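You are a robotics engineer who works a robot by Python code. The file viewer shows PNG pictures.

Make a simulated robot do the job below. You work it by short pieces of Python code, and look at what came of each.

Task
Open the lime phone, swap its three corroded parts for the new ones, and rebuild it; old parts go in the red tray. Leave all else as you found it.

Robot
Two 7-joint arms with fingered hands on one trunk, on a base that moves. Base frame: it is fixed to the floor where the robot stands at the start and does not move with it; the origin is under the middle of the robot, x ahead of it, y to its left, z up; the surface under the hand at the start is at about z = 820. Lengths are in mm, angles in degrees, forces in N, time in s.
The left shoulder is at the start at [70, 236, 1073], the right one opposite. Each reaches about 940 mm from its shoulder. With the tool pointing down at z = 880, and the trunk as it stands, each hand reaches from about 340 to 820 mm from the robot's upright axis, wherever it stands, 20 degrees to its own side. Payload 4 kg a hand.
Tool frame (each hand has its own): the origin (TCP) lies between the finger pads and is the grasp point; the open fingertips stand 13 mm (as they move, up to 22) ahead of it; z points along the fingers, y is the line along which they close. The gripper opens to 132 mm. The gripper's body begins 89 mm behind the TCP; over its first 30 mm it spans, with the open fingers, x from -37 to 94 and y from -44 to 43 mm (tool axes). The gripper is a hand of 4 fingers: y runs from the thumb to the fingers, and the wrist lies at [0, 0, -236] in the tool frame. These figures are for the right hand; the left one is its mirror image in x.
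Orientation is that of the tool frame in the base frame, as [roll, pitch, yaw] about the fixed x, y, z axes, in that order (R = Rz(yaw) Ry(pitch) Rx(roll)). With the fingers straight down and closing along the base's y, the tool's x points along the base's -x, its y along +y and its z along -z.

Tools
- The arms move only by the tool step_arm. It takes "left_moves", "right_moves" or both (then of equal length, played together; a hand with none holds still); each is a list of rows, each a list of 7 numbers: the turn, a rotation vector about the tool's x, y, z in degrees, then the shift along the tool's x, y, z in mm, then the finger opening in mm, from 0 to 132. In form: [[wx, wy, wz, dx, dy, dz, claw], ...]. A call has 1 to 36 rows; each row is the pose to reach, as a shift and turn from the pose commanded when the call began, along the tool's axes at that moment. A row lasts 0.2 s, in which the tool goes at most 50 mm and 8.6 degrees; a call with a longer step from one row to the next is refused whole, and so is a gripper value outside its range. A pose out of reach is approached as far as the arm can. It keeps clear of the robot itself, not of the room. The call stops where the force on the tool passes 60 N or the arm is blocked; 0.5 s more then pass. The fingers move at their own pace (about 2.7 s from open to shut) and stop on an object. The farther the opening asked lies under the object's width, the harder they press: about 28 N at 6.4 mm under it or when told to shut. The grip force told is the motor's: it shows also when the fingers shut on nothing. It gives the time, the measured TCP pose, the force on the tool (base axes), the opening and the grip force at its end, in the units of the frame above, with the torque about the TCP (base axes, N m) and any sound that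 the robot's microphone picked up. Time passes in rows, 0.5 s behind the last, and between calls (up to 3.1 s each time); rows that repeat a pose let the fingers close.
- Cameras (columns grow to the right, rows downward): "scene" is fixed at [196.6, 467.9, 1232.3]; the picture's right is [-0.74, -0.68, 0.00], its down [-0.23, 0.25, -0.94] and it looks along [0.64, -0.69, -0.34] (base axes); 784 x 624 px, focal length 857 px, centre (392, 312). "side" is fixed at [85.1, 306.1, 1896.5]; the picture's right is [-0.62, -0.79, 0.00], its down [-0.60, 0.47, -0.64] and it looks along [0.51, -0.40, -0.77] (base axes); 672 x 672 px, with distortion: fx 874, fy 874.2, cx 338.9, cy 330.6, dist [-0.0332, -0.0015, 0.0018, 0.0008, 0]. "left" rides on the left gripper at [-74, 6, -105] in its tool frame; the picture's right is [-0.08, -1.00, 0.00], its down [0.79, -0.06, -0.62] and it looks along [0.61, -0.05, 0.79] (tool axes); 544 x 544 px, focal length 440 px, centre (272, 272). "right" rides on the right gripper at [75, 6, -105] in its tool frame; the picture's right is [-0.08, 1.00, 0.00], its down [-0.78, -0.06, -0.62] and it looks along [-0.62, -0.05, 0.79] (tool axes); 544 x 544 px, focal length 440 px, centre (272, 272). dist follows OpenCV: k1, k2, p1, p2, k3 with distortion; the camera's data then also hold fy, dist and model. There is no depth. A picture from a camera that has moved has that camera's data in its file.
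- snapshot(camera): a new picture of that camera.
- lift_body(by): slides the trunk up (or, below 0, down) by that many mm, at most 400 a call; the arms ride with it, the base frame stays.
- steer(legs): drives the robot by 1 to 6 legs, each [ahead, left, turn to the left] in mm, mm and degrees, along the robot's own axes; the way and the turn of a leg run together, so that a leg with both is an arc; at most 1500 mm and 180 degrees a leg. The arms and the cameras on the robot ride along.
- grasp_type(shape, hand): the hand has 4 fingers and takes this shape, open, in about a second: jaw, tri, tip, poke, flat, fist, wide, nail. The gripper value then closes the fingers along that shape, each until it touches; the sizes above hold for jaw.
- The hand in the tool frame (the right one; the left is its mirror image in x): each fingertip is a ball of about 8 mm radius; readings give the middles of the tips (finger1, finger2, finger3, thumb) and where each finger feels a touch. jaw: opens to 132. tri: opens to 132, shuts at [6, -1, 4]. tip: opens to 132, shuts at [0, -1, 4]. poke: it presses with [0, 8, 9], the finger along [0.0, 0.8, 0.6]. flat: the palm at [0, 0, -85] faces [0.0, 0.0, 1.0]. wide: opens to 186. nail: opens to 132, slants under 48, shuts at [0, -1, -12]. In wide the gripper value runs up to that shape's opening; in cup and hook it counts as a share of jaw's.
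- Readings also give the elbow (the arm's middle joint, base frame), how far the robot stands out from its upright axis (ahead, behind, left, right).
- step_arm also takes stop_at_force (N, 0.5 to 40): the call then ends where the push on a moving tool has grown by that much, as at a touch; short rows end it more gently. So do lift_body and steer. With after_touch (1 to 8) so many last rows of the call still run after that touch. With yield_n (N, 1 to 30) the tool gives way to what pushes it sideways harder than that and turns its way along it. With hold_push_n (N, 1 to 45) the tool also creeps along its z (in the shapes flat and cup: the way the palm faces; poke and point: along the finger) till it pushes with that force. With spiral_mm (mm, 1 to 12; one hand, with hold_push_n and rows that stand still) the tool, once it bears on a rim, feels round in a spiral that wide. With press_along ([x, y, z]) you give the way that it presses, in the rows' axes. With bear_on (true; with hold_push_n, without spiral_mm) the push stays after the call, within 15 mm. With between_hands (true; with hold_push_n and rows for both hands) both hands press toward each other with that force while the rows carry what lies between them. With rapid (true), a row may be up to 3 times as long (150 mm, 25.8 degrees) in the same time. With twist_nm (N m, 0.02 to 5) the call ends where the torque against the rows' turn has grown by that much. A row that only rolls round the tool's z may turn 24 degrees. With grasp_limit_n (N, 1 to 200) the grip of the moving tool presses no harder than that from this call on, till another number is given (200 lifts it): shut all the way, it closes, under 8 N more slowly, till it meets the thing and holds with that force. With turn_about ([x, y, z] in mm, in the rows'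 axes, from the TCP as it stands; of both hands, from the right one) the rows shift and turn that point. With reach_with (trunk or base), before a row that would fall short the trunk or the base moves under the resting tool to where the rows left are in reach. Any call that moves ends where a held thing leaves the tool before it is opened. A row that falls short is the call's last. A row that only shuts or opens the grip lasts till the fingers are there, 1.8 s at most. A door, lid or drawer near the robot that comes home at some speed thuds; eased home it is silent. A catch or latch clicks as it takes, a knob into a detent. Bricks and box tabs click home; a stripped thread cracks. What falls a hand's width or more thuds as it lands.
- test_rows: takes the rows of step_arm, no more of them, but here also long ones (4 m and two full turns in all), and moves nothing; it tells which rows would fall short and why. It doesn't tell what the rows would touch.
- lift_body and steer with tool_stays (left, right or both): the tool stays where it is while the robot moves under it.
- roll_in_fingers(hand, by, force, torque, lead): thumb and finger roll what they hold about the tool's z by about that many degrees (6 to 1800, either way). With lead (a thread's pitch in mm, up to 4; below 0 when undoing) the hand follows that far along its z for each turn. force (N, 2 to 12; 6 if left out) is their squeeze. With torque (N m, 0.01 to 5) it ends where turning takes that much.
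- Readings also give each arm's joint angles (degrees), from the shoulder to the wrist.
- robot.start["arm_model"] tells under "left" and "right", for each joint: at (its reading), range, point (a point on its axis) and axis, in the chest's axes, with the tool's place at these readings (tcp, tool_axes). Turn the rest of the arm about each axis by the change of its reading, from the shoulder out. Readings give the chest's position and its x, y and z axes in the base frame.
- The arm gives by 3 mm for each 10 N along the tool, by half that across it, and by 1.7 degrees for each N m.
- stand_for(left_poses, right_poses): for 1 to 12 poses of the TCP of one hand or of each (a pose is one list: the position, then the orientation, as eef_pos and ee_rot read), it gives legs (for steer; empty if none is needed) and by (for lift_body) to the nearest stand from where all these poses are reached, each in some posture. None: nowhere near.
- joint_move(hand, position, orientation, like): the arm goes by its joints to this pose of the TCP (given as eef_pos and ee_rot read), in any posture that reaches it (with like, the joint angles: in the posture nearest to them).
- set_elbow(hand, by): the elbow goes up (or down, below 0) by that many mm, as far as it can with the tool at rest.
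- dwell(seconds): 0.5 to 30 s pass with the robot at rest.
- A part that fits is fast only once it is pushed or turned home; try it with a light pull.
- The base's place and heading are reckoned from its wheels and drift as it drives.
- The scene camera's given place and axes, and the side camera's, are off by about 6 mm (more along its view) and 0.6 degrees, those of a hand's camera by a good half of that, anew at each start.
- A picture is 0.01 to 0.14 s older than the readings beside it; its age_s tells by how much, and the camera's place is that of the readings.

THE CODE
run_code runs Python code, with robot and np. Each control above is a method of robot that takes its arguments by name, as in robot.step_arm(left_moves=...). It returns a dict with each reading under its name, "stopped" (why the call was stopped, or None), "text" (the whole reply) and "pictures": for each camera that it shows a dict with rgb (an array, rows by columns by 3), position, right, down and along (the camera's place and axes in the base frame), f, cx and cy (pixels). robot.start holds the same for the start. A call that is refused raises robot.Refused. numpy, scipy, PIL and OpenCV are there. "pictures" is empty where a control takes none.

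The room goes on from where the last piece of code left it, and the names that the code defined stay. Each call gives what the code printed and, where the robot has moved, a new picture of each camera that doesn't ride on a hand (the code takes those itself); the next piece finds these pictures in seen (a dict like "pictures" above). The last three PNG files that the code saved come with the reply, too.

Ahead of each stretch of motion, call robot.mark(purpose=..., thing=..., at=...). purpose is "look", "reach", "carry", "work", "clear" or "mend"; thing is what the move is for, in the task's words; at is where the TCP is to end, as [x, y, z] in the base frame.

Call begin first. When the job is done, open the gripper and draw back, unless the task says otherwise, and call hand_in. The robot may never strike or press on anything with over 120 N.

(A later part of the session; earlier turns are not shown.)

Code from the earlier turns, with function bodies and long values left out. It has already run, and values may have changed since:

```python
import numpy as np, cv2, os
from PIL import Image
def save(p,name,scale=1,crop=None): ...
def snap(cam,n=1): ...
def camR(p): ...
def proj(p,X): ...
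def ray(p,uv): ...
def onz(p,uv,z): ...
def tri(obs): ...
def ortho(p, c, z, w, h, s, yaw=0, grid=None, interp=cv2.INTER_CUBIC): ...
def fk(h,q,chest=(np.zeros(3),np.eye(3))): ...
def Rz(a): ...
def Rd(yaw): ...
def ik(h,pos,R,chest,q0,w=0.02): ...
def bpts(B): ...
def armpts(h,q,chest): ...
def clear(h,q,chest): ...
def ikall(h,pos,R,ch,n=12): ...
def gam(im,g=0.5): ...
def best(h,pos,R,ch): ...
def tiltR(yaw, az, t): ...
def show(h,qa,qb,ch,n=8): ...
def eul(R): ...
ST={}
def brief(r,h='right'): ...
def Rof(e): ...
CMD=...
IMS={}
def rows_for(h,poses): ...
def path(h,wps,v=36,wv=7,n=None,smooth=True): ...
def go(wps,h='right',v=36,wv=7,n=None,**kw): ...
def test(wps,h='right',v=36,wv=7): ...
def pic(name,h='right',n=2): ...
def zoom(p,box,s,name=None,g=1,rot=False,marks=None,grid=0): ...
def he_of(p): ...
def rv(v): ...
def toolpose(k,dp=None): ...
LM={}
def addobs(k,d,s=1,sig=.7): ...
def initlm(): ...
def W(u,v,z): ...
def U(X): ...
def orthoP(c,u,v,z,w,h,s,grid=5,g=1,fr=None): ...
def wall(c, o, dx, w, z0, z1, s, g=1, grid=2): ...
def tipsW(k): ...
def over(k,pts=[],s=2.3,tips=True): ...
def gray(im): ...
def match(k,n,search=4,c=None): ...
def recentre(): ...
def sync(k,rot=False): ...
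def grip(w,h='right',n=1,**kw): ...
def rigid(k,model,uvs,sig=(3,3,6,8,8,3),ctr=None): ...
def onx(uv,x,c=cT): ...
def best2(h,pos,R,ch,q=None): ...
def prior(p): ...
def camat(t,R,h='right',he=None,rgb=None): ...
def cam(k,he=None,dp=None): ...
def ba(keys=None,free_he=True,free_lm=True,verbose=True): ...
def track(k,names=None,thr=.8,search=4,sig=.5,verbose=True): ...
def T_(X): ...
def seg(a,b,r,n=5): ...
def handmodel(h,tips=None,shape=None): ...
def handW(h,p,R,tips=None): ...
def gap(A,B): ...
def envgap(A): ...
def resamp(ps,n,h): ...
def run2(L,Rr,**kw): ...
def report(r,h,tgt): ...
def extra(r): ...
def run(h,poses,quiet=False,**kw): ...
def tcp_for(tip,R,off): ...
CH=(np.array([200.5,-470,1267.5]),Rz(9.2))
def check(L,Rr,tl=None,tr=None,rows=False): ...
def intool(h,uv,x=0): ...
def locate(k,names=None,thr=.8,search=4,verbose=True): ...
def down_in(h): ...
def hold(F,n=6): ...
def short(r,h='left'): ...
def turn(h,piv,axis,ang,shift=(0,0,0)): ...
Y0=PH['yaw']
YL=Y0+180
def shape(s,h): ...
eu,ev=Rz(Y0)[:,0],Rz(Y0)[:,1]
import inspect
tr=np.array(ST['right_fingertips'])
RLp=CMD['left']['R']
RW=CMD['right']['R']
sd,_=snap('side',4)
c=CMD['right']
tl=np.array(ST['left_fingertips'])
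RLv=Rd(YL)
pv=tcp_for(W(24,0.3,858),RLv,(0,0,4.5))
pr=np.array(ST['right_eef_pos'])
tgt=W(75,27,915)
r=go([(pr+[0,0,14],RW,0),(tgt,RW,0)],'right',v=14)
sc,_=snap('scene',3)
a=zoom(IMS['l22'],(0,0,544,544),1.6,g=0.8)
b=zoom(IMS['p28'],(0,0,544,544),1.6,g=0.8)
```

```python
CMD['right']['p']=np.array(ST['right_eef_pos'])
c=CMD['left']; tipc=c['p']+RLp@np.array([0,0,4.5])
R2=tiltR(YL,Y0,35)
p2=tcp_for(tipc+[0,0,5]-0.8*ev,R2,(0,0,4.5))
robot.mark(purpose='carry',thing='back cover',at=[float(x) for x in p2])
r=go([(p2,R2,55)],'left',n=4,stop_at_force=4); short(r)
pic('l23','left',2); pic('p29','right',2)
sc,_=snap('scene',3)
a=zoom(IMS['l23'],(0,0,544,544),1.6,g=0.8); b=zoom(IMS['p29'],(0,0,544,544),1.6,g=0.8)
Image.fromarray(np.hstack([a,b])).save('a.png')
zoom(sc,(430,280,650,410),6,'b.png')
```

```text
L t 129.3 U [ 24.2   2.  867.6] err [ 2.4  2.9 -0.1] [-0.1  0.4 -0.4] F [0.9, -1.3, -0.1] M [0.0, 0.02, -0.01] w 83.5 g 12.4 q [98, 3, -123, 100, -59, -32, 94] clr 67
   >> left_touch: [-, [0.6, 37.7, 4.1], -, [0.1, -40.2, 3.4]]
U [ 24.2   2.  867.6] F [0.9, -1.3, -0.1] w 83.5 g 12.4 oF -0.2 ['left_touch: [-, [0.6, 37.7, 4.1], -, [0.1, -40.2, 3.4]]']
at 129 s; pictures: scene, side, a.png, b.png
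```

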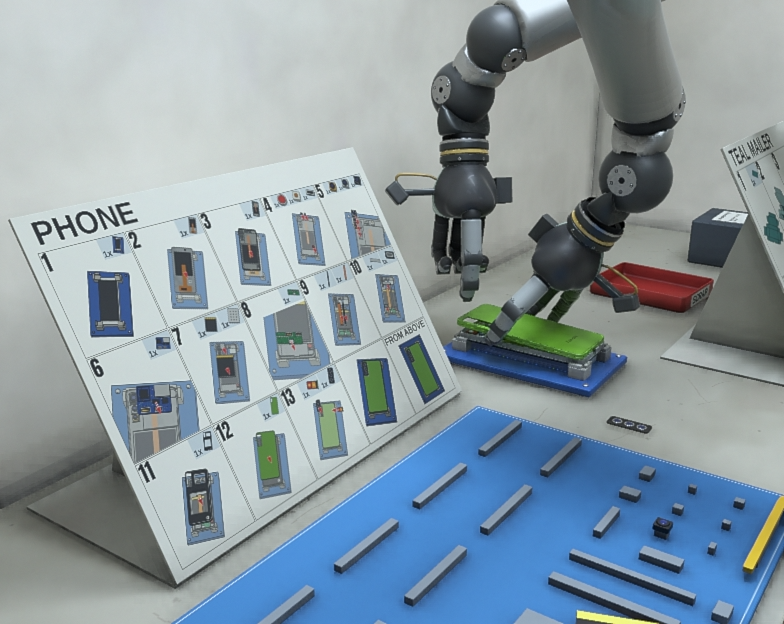

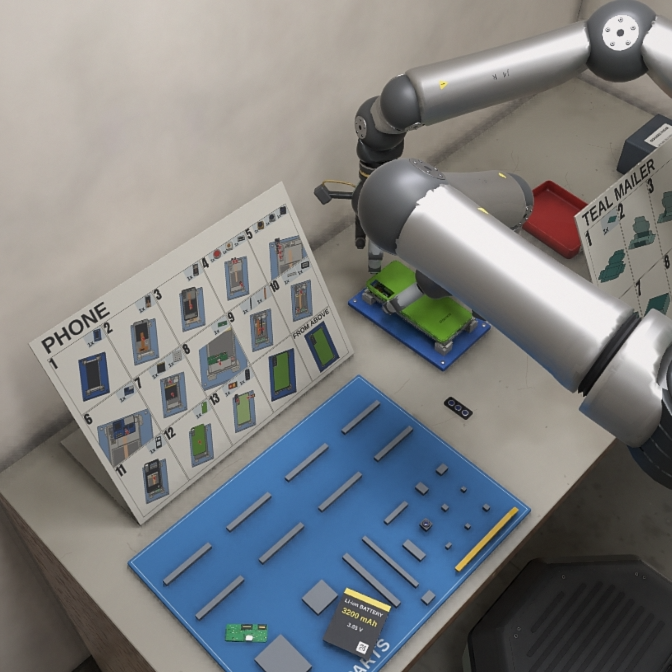

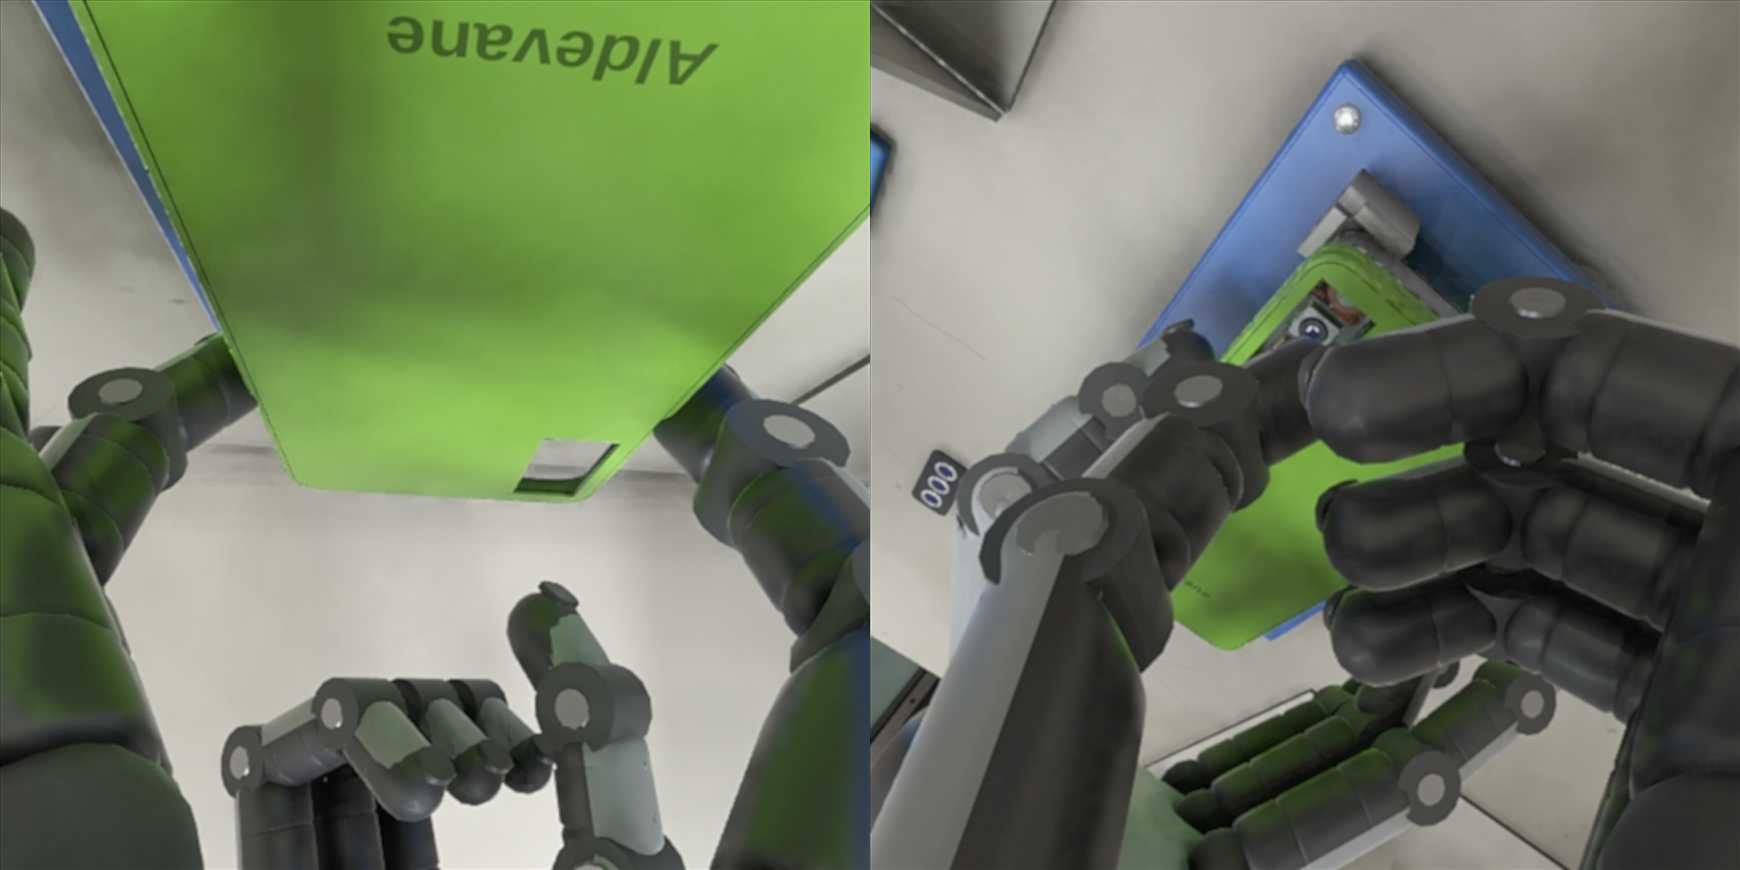

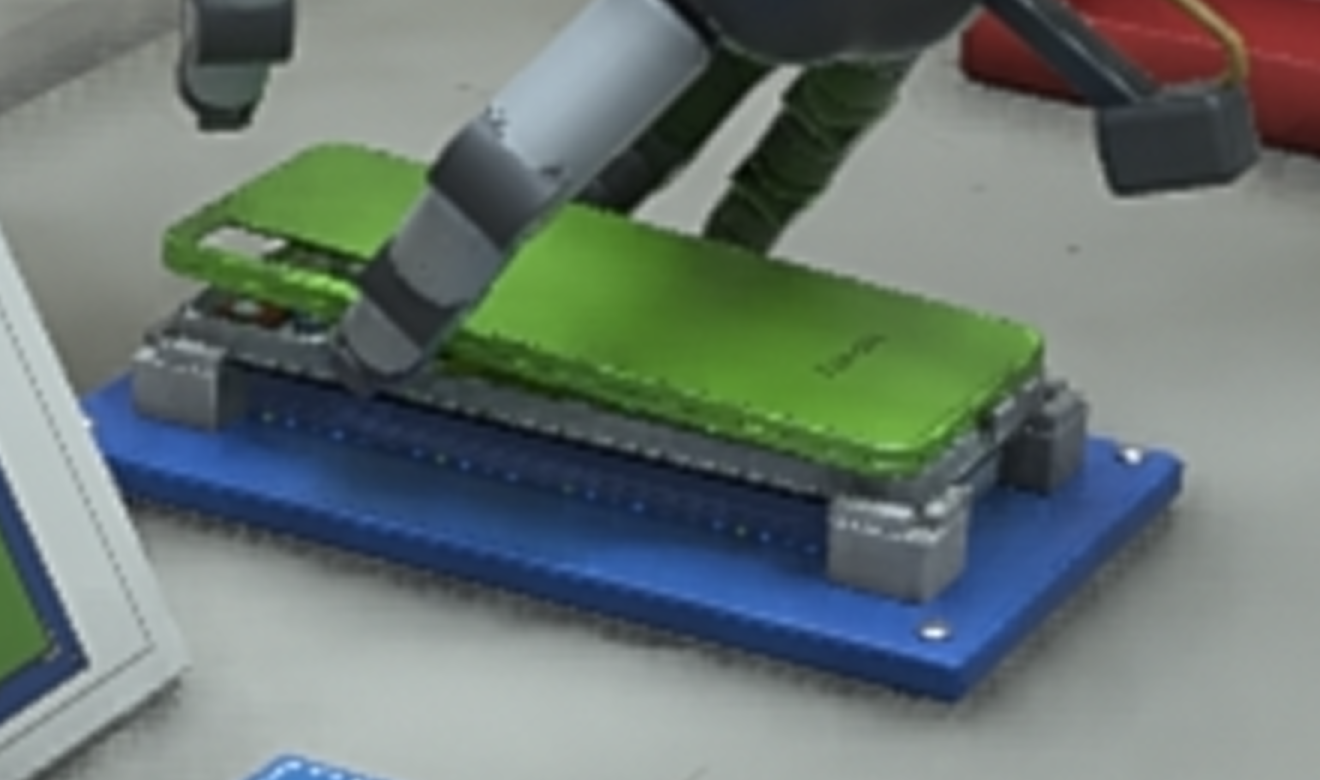

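```python
jaw_open=np.array([[-23,74,5],[0,74,5],[23,74,5],[0,-76,4]],float)
RLv=Rd(YL); q=ST['right_joint angles']
res=[]
for yaw,az,t in [(222,130,15),(222,130,25),(200,110,25),(180,90,25),(200,130,30)]:
  R=tiltR(Y0+yaw,Y0+az,t)
  for u in (70,85,100):
    for v in (-40,-10,27):
      for z in (900,925):
        p=W(u,v,z); B=handW('right',p,R,tr)
        g=min(gap(handW('left',W(0,0,zz),RLv,jaw_open),B) for zz in (859,890))
        mu=(np.array([U(x) for x in B[:,:3]])[:,0]+B[:,3]).max()
        if g>12 and mu<225:
            b=best2('right',p,R,CH,q); res.append((yaw,az,t,u,v,z,round(g),round(mu),round(b[1],2),b[0].round(0)))
for x in res: print(x)
```

```text
(222, 130, 15, 100, -40, 900, 21, 207, np.float64(0.0), array([  99.,   -3., -143.,   47.,  -42.,   55., -154.]))
(222, 130, 15, 100, -10, 900, 12, 207, np.float64(0.01), array([  97.,   -7., -142.,   41.,  -45.,   56., -155.]))
(222, 130, 25, 70, -40, 900, 13, 189, np.float64(0.0), array([  97.,    3., -136.,   50.,  -46.,   57., -159.]))
(222, 130, 25, 85, -40, 900, 19, 204, np.float64(0.01), array([  94.,   -1., -137.,   40.,  -49.,   62., -164.]))
(222, 130, 25, 100, -40, 900, 28, 219, np.float64(0.01), array([  93.,   -4., -144.,   34.,  -42.,   69., -159.]))
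(222, 130, 25, 100, -40, 925, 19, 219, np.float64(0.01), array([  96.,   -3., -143.,   36.,  -45.,   69., -161.]))
(222, 130, 25, 100, -10, 900, 19, 219, np.float64(0.01), array([  92.,   -7., -146.,   32.,  -37.,   70., -154.]))
(222, 130, 25, 100, 27, 900, 23, 219, np.float64(3.17), array([  90.,  -12., -146.,   26.,  -38.,   72., -152.]))
(222, 130, 25, 100, 27, 925, 23, 219, np.float64(0.52), array([  93.,  -12., -146.,   28.,  -38.,   73., -151.]))
(200, 110, 25, 70, -40, 900, 12, 189, np.float64(0.0), array([ 101.,   12., -135.,   67.,  -31.,   44., -128.]))
(200, 110, 25, 85, -40, 900, 20, 204, np.float64(0.0), array([  94.,   11., -121.,   56.,  -52.,   41., -145.]))
(200, 110, 25, 100, -40, 900, 30, 219, np.float64(0.0), array([  96.,    8., -129.,   52.,  -44.,   48., -140.]))
(200, 110, 25, 100, -40, 925, 22, 219, np.float64(0.0), array([ 101.,    8., -135.,   57.,  -34.,   51., -130.]))
(200, 110, 25, 100, -10, 900, 21, 219, np.float64(0.0), array([  96.,    4., -132.,   51.,  -38.,   49., -133.]))
(200, 110, 25, 100, -10, 925, 15, 219, np.float64(0.0), array([  97.,    5., -127.,   51.,  -46.,   49., -138.]))
(180, 90, 25, 85, -40, 900, 18, 190, np.float64(0.0), array([  96.,   19., -120.,   71.,  -42.,   28., -118.]))
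(180, 90, 25, 85, -40, 925, 13, 190, np.float64(0.0), array([  99.,   20., -119.,   73.,  -44.,   29., -117.]))
(180, 90, 25, 100, -40, 900, 32, 205, np.float64(0.0), array([  93.,   18., -115.,   64.,  -48.,   28., -124.]))
(180, 90, 25, 100, -40, 925, 26, 205, np.float64(0.0), array([ 101.,   17., -126.,   69.,  -38.,   34., -114.]))
(180, 90, 25, 100, -10, 900, 18, 205, np.float64(0.0), array([  99.,   12., -129.,   66.,  -33.,   34., -110.]))
(180, 90, 25, 100, -10, 925, 18, 205, np.float64(0.0), array([  98.,   14., -120.,   66.,  -43.,   32., -116.]))
(200, 130, 30, 70, -40, 900, 16, 207, np.float64(0.01), array([  93.,    1., -134.,   41.,  -51.,   64., -145.]))
(200, 130, 30, 85, -40, 900, 26, 222, np.float64(0.01), array([  92.,   -1., -141.,   35.,  -44.,   70., -140.]))
(200, 130, 30, 85, -40, 925, 17, 222, np.float64(0.01), array([  95.,   -1., -139.,   38.,  -46.,   70., -141.]))
(200, 130, 30, 85, -10, 900, 18, 222, np.float64(0.01), array([  91.,   -5., -142.,   33.,  -40.,   71., -135.]))
(200, 130, 30, 85, 27, 900, 14, 222, np.float64(0.01), array([  92.,   -7., -146.,   35.,  -24.,   72., -118.]))
(200, 130, 30, 85, 27, 925, 14, 222, np.float64(0.01), array([  93.,   -8., -142.,   33.,  -37.,   73., -129.]))
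at 129 s; pictures: none, as the robot has not moved
```

```python
print({k:U(v).round(1) for k,v in LM.items()})
for k in ('l20','l21','l22','l23'):
    print(k, 'meas',U(IMS[k]['meas'][0]).round(1),'cmd',U(IMS[k]['cmd'][0]).round(1))
    for n in ('D1','D2','D3','D4'):
        print('   ',n,proj(cam(k),LM[n]).round(1),match(k,n,8))
```

```text
{'L1': array([ 67.7,  25.9, 859.7]), 'L2': array([ 54.7,  25.9, 859.7]), 'L3': array([ 41.8,  26. , 859.7]), 'S4': array([ 93. , -52.5, 833.2]), 'S2': array([-93.1, -52.4, 833.1]), 'S3': array([ 93. ,  52.5, 833.2]), 'D2': array([ 83.6, -74.4, 820.1]), 'S1': array([-93. ,  52.4, 833.1]), 'T': array([-55.3,  -0.1, 857.6]), 'D1': array([  62.6, -121.7,  820.1]), 'D4': array([135.6, -94.5, 820. ]), 'D3': array([213.4, -33.3, 820.1]), 'W1': array([ 35.1,  17.9, 857.7]), 'W2': array([ 35. ,  33.5, 857.6]), 'W3': array([ 75.4,  33.7, 857.6]), 'W4': array([ 75.5,  18.2, 857.6]), 'C1': array([ 69.1,  25.9, 855.5]), 'C2': array([ 54.3,  26. , 854.1]), 'C3': array([ 41.8,  25.9, 853.6])}
l20 meas [ 21.8  -0.6 857. ] cmd [ 21.5   0.3 856.8]
    D1 [-23.7 182.3] None
    D2 [111.5 213.9] (array([119.17, 221.33]), 0.8047901391983032, (np.float32(7.3), np.float32(1.5)))
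    D3 [219.1 297.1] (array([213.85, 294.65]), 0.31663641333580017, (np.float32(-5.9), np.float32(-3.5)))
    D4 [101.6 253. ] (array([111.27, 248.72]), 0.6222547292709351, (np.float32(-7.6), np.float32(7.2)))
l21 meas [ 22.1  -0.2 861.8] cmd [ 21.5   0.3 862.8]
    D1 [-22.2 172.4] None
    D2 [111.6 205. ] (array([122.58, 212.5 ]), 0.7599416971206665, (np.float32(6.9), np.float32(3.2)))
    D3 [218.6 291.7] (array([226.41, 292.4 ]), -0.1079573780298233, (np.float32(0.5), np.float32(5.7)))
    D4 [101.8 245.8] (array([110.96, 249.25]), 0.611176073551178, (np.float32(4.7), np.float32(3.5)))
l22 meas [ 22.9   0.9 862.3] cmd [ 21.5   0.3 862.8]
    D1 [-24.1 169.3] None
    D2 [110.7 202.3] (array([109.36, 202.15]), 0.849847674369812, (np.float32(-0.2), np.float32(-0.5)))
    D3 [218.4 290.1] (array([229.13, 292.93]), 0.4921001195907593, (np.float32(5.7), np.float32(7.7)))
    D4 [101.  243.7] (array([ 90.2 , 242.09]), 0.6107356548309326, (np.float32(-1.3), np.float32(-5.8)))
l23 meas [ 24.2   2.  867.6] cmd [ 21.4  -0.5 867.7]
    D1 [-23.2 152.4] None
    D2 [111.4 185.6] (array([110.64, 188.18]), 0.7766762375831604, (np.float32(2.5), np.float32(-1.0)))
    D3 [219.6 274. ] (array([227.11, 275.7 ]), 0.07341498136520386, (np.float32(3.0), np.float32(5.4)))
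    D4 [102.4 227.4] (array([ 87.19, 221.36]), 0.5335066914558411, (np.float32(-7.4), np.float32(-6.2)))
at 129 s; pictures: none, as the robot has not moved
```

```python
RP=tiltR(Y0+180,Y0+90,25); pP=W(95,-45,905)
Rp=path('right',[(W(90,-5,915),tiltR(Y0+205,Y0+112,20),0),(pP,RP,0)],v=25,wv=6.5)
c=CMD['left']; tipc=c['p']+c['R']@np.array([0,0,4.5])
p2=tcp_for(tipc+[0,0,-5.5],RLp,(0,0,4.5))
Lp=path('left',[(p2,RLp,55)],n=len(Rp))
robot.mark(purpose='mend',thing='back cover (pivots in the pinch; lay it down to grip anew)',at=[float(x) for x in p2])
if check(Lp,Rp,rows=True):
    r=run2(Lp,Rp); short(r)
pic('l24','left',2); pic('p30','right',2)
sc,_=snap('scene',3)
a=zoom(IMS['l24'],(0,0,544,544),1.6,g=0.8); b=zoom(IMS['p30'],(0,0,544,544),1.6,g=0.8)
Image.fromarray(np.hstack([a,b])).save('a.png')
zoom(sc,(430,280,650,410),6,'b.png')
```

```text
rows 9 hand gap min 35 end 35 env L 74 R 62
['every row is in reach']
L t 131.5 U [ 22.9  -0.2 864.4] err [1.3 0.5 2.1] [ 0.  -0.3 -0.2] F [1.3, 0.2, -0.3] M [0.03, 0.03, -0.02] w 83.5 g 13.1 q [97, 3, -123, 99, -58, -30, 93] clr 69
R t 131.5 U [ 93.  -48.1 903.5] err [-1.5 -3.4 -1.5] [ 0.2  0.3 -0.3] F [0.4, 0.7, 0.0] M [0.04, 0.0, 0.01] w 0.1 g 0.1 q [96, 20, -118, 70, -45, 28, -119] clr 143
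   >> left_touch: [-, [-0.5, 37.8, 4.5], -, [-0.6, -40.0, 3.7]]
U [ 22.9  -0.2 864.4] F [1.3, 0.2, -0.3] w 83.5 g 13.1 oF 0.0 ['left_touch: [-, [-0.5, 37.8, 4.5], -, [-0.6, -40.0, 3.7]]']
at 132 s; pictures: scene, side, a.png, b.png
```

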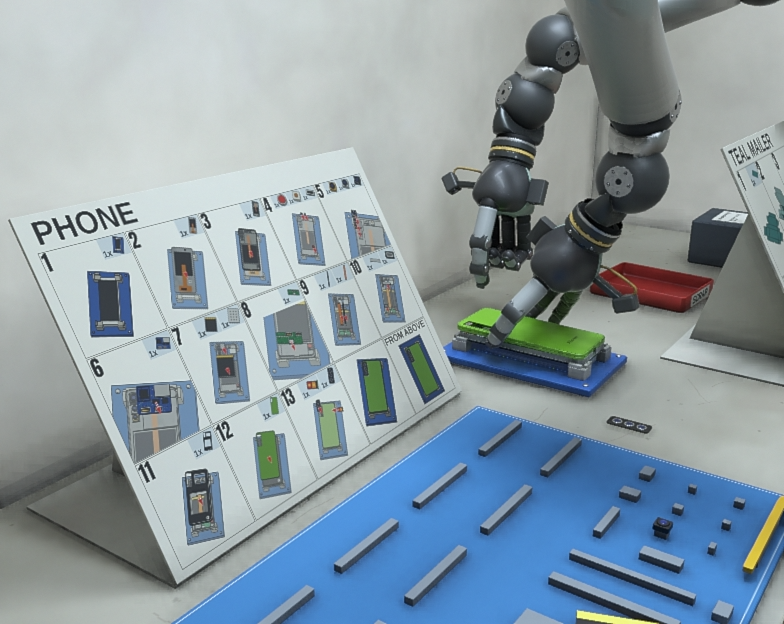

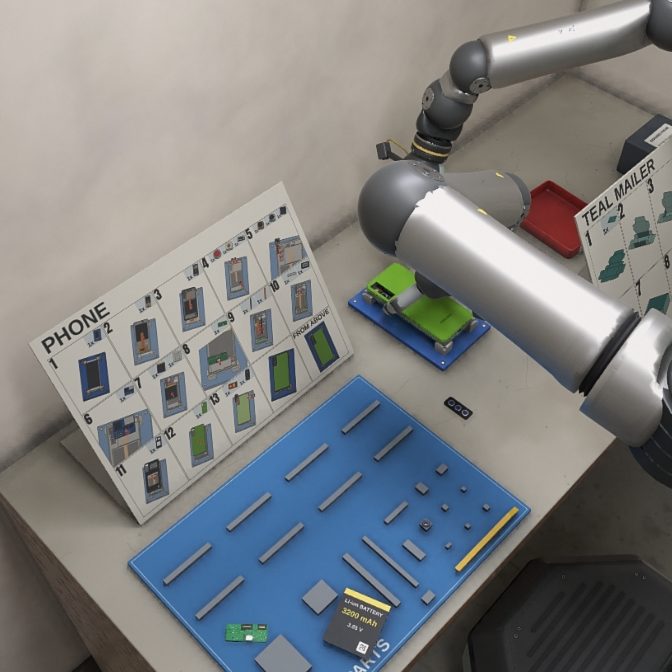

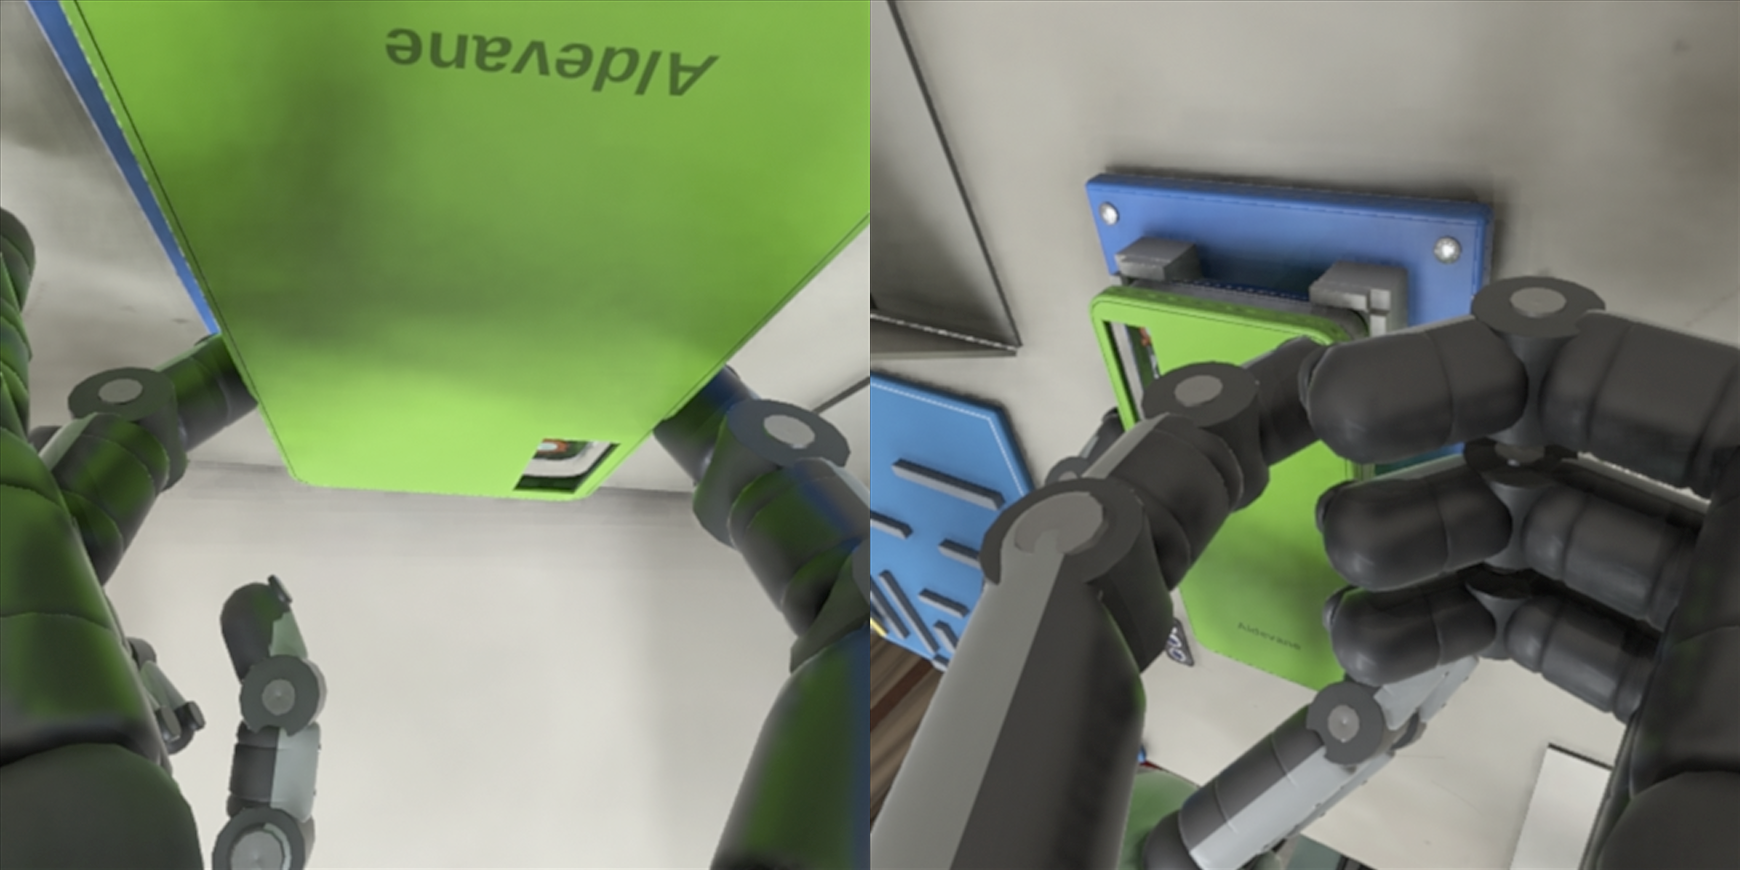

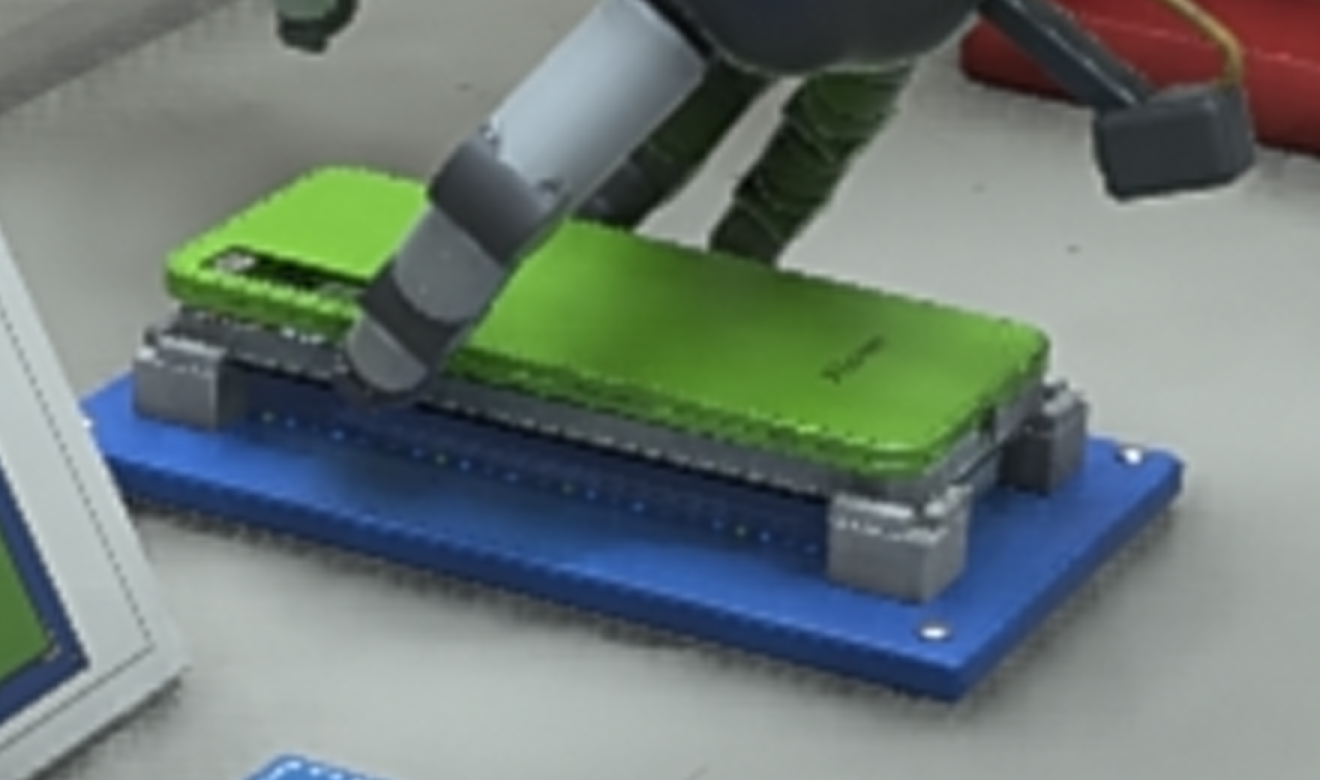

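```python
c=CMD['left']; p0=c['p'].copy()
r=run('left',[(p0+[0,0,-1],RLp,55),(p0+[0,0,-2],RLp,55)],stop_at_force=1.5); short(r)
r=shape('jaw','left'); short(r)
RLv=Rd(YL); pv=W(0,0.5,863)
robot.mark(purpose='reach',thing='back cover',at=[float(x) for x in pv])
Lp=path('left',[(pv,RLv,92)],v=25,wv=7.5)
if check(Lp,[],rows=False):
    r=run('left',Lp); print(r['left_fingertips'])
pic('l25','left',2); pic('p31','right',2)
sc,_=snap('scene',3)
a=zoom(IMS['l25'],(0,0,544,544),1.6,g=0.8); b=zoom(IMS['p31'],(0,0,544,544),1.6,g=0.8)
Image.fromarray(np.hstack([a,b])).save('a.png')
zoom(sc,(430,280,650,410),6,'b.png')
```

```text
L t 132.1 U [ 23.8  -0.8 861.4] err [2.3 0.1 1.1] [ 0.  -0.3 -0.2] F [-1.1, 0.0, -0.6] M [0.0, -0.02, 0.0] w 83.5 g 13.0 q [97, 3, -123, 99, -58, -31, 93] clr 68
   >> left_touch: [-, [-0.2, 37.8, 5.4], -, [0.2, -39.6, 3.6]]
U [ 23.8  -0.8 861.4] F [-1.1, 0.0, -0.6] w 83.5 g 13.0 oF 0.1 ['left_touch: [-, [-0.2, 37.8, 5.4], -, [0.2, -39.6, 3.6]]']
U [ 24.   -0.7 861.5] F [0.9, 0.0, -0.6] w 130.4 g 0.1 oF -0.1 []
rows 7 hand gap min 28 end 28 env L 49 R 146
L t 135.5 U [ -0.3   1.2 862.7] err [-0.4  0.7 -0.3] [-0.  -0.   0.1] F [-0.8, 0.3, -0.1] M [-0.02, -0.01, -0.03] w 91.0 g 0.1 q [97, 3, -118, 78, -63, 12, 75] clr 111
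[[-23.1, 52.2, 4.8], [-0.9, 53.7, 4.9], [23.2, 53.7, 4.4], [-0.1, -56.3, 4.0]]
at 136 s; pictures: scene, side, a.png, b.png
```

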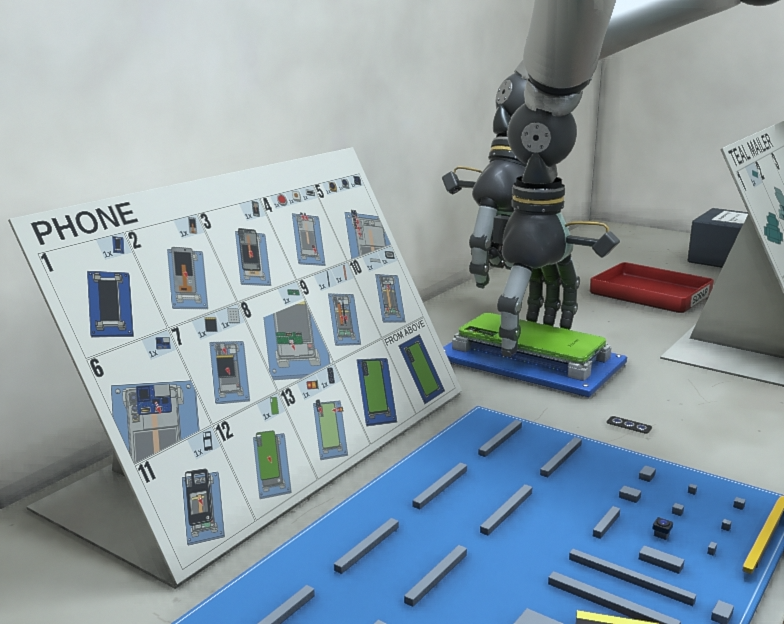

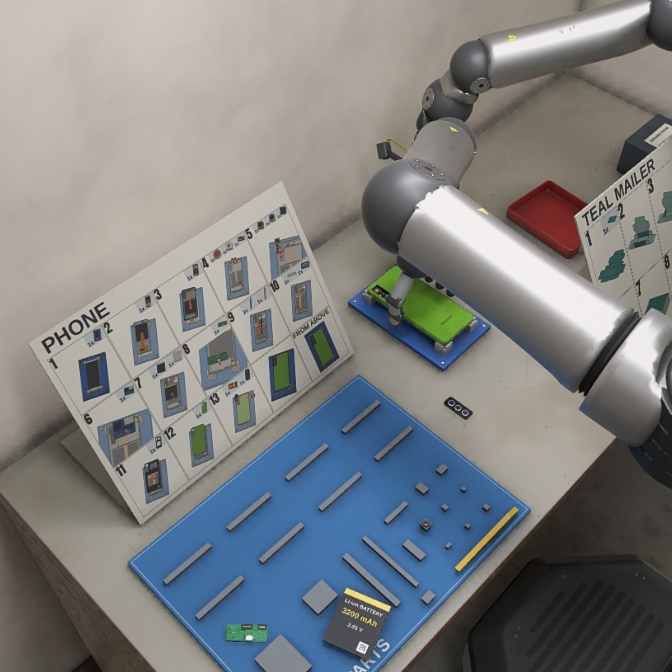

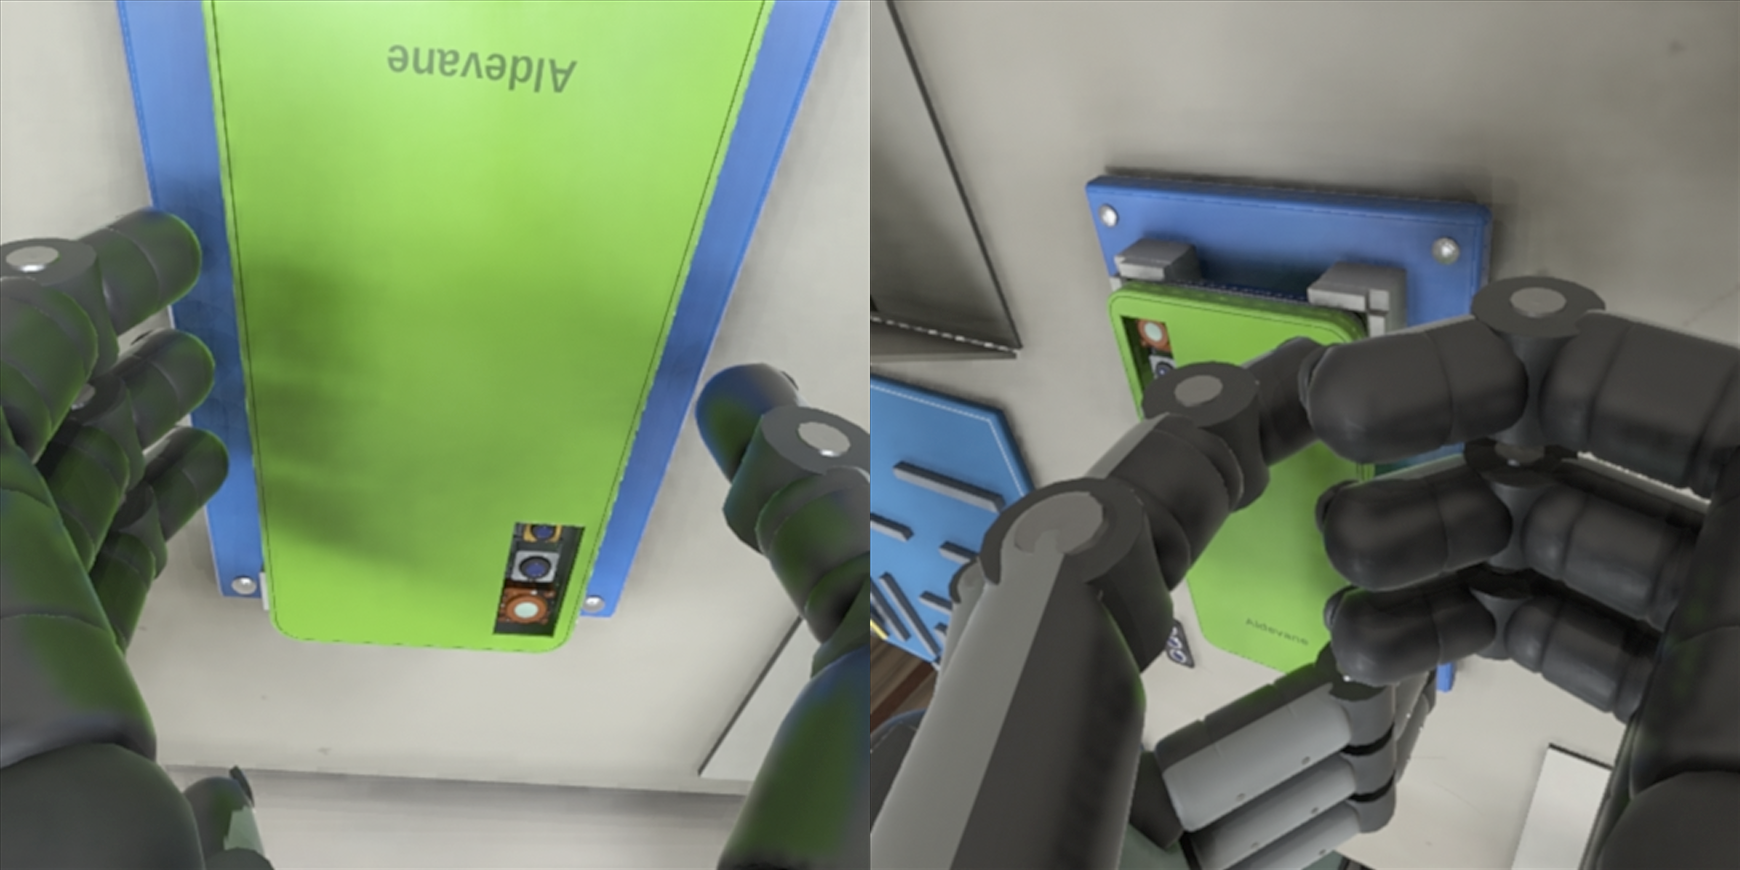

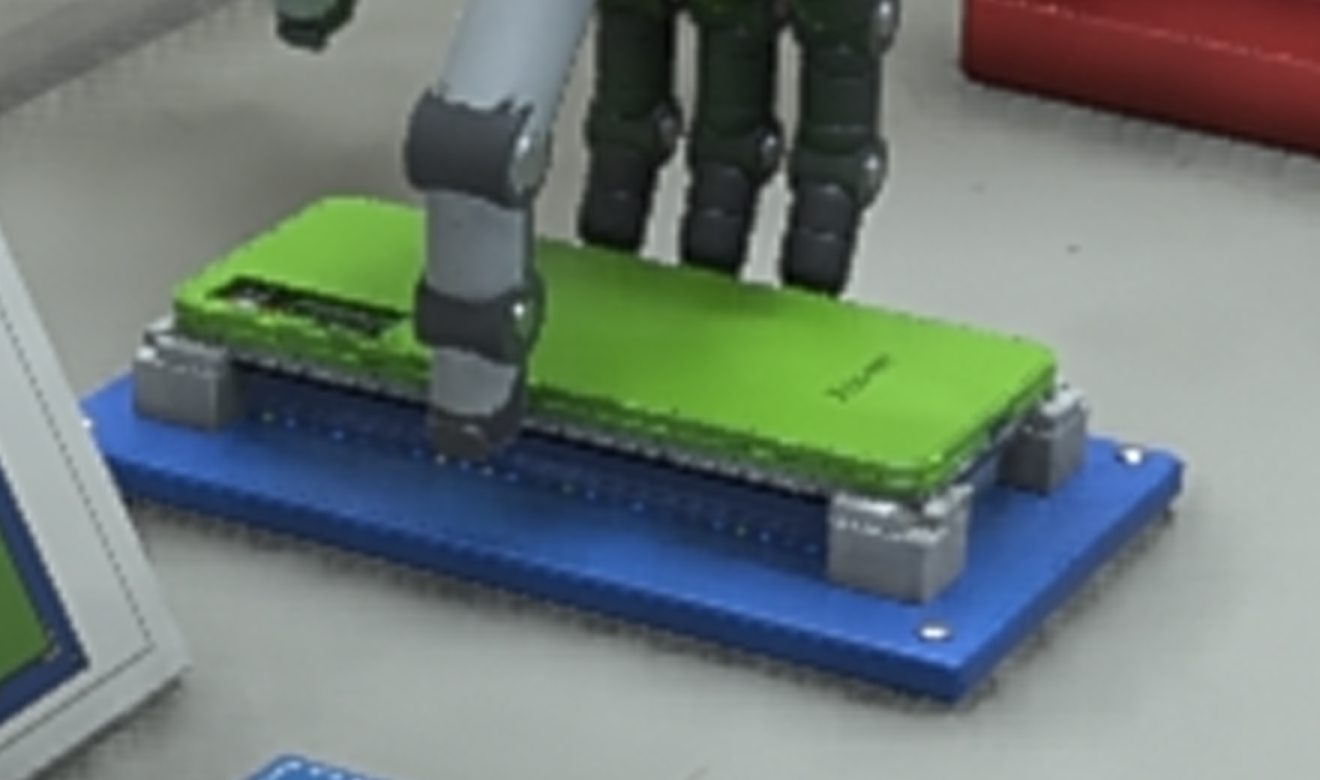

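```python
locate('l25'); sync('l25'); locate('p31'); sync('p31')
pg=W(0,-0.6,859.8)
r=run('left',path('left',[(pg,RLv,84)],n=2)+[(pg,RLv,60)]*2,grasp_limit_n=6); short(r); print(r['left_fingertips'])
pic('l26','left',3); locate('l26')
robot.mark(purpose='carry',thing='back cover',at=[float(x) for x in pg+[0,0,20]])
r=run('left',[(pg+[0,0,k],RLv,60) for k in (1.5,3.5,6)],stop_at_force=1.5); short(r)
pic('l27','left',2); pic('p32','right',2)
sc,_=snap('scene',3)
a=zoom(IMS['l27'],(0,0,544,544),1.6,g=0.8); b=zoom(IMS['p32'],(0,0,544,544),1.6,g=0.8)
Image.fromarray(np.hstack([a,b])).save('a.png')
zoom(sc,(430,280,650,410),6,'b.png')
```

```text
l25 S4(-0.1,-0.1)0.83 D3(-0.2,0.1)0.98
l25 [ 0.07  0.04  0.03 -0.   -0.   -0.02] n 2 rms px 0.31 []
  tool U [  0.28   1.02 863.85] rot err [-0.04  0.   -0.03]
sync [0.19 0.56 0.85] [-0.04  0.   -0.03]
p31 
no obs
no obs
  tool U [ 93.8  -46.49 903.94] rot err [ 0.08  0.23 -0.31]
sync [-0.96 -1.66 -1.06] [ 0.08  0.23 -0.31]
L t 137.5 U [ -1.   -0.5 859.9] err [-1.  -0.   0.1] [-0.  -0.  -0.1] F [-0.6, -1.5, 0.6] M [-0.02, 0.0, 0.02] w 73.6 g 6.3 q [96, 2, -118, 77, -63, 12, 75] clr 113
   >> left_mean force: [0.18, -1.12, 0.05]
   >> left_touch: [[-22.6, 37.2, 5.2], [0.4, 36.8, 5.7], [23.0, 36.7, 4.6], [-0.6, -39.9, 3.7]]
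   >> right_mean force: [-0.11, 0.2, 0.09]
U [ -1.   -0.5 859.9] F [-0.6, -1.5, 0.6] w 73.6 g 6.3 oF -0.1 ['left_mean force: [0.18, -1.12, 0.05]', 'left_touch: [[-22.6, 37.2, 5.2], [0.4, 36.8, 5.7], [23.0, 36.7, 4.6], [-0.6, -39.9, 3.7]]']
[[-23.0, 43.9, 4.7], [0.1, 44.1, 5.5], [23.2, 43.7, 4.8], [-0.2, -48.0, 4.5]]
l26 S4(-0.5,0.8)0.82 D3(-0.5,1.0)0.96
l26 [ 0.19 -0.48  0.16 -0.02 -0.01 -0.08] n 2 rms px 0.35 []
  tool U [ -0.45  -1.21 860.84] rot err [-0.06 -0.02 -0.12]
L t 138.6 U [ -0.6  -0.3 860.4] err [-0.6  0.2 -5.4] [-0.1 -0.  -0.1] F [0.8, -1.9, 0.3] M [-0.03, -0.03, 0.01] w 73.6 g 6.0 q [96, 2, -118, 77, -63, 12, 75] clr 113
   >> left_touch: [[-22.4, 36.4, 4.3], [-0.5, 37.2, 6.0], [22.6, 37.4, 5.7], [0.8, -39.9, 4.2]]
   >> stopped in row 3 (left hand): the force on the tool changed by as much as was asked; the commanded pose now lies on the row's line, as far along as the tool got
U [ -0.6  -0.3 860.4] F [0.8, -1.9, 0.3] w 73.6 g 6.0 oF 0.1 ['left_touch: [[-22.4, 36.4, 4.3], [-0.5, 37.2, 6.0], [22.6, 37.4, 5.7], [0.8, -39.9, 4.2]]', "stopped in row 3 (left hand): the force on the tool changed by as much as was asked; the commanded pose now lies on the row's line, as far along as the tool got"]
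at 139 s; pictures: scene, side, a.png, b.png
```

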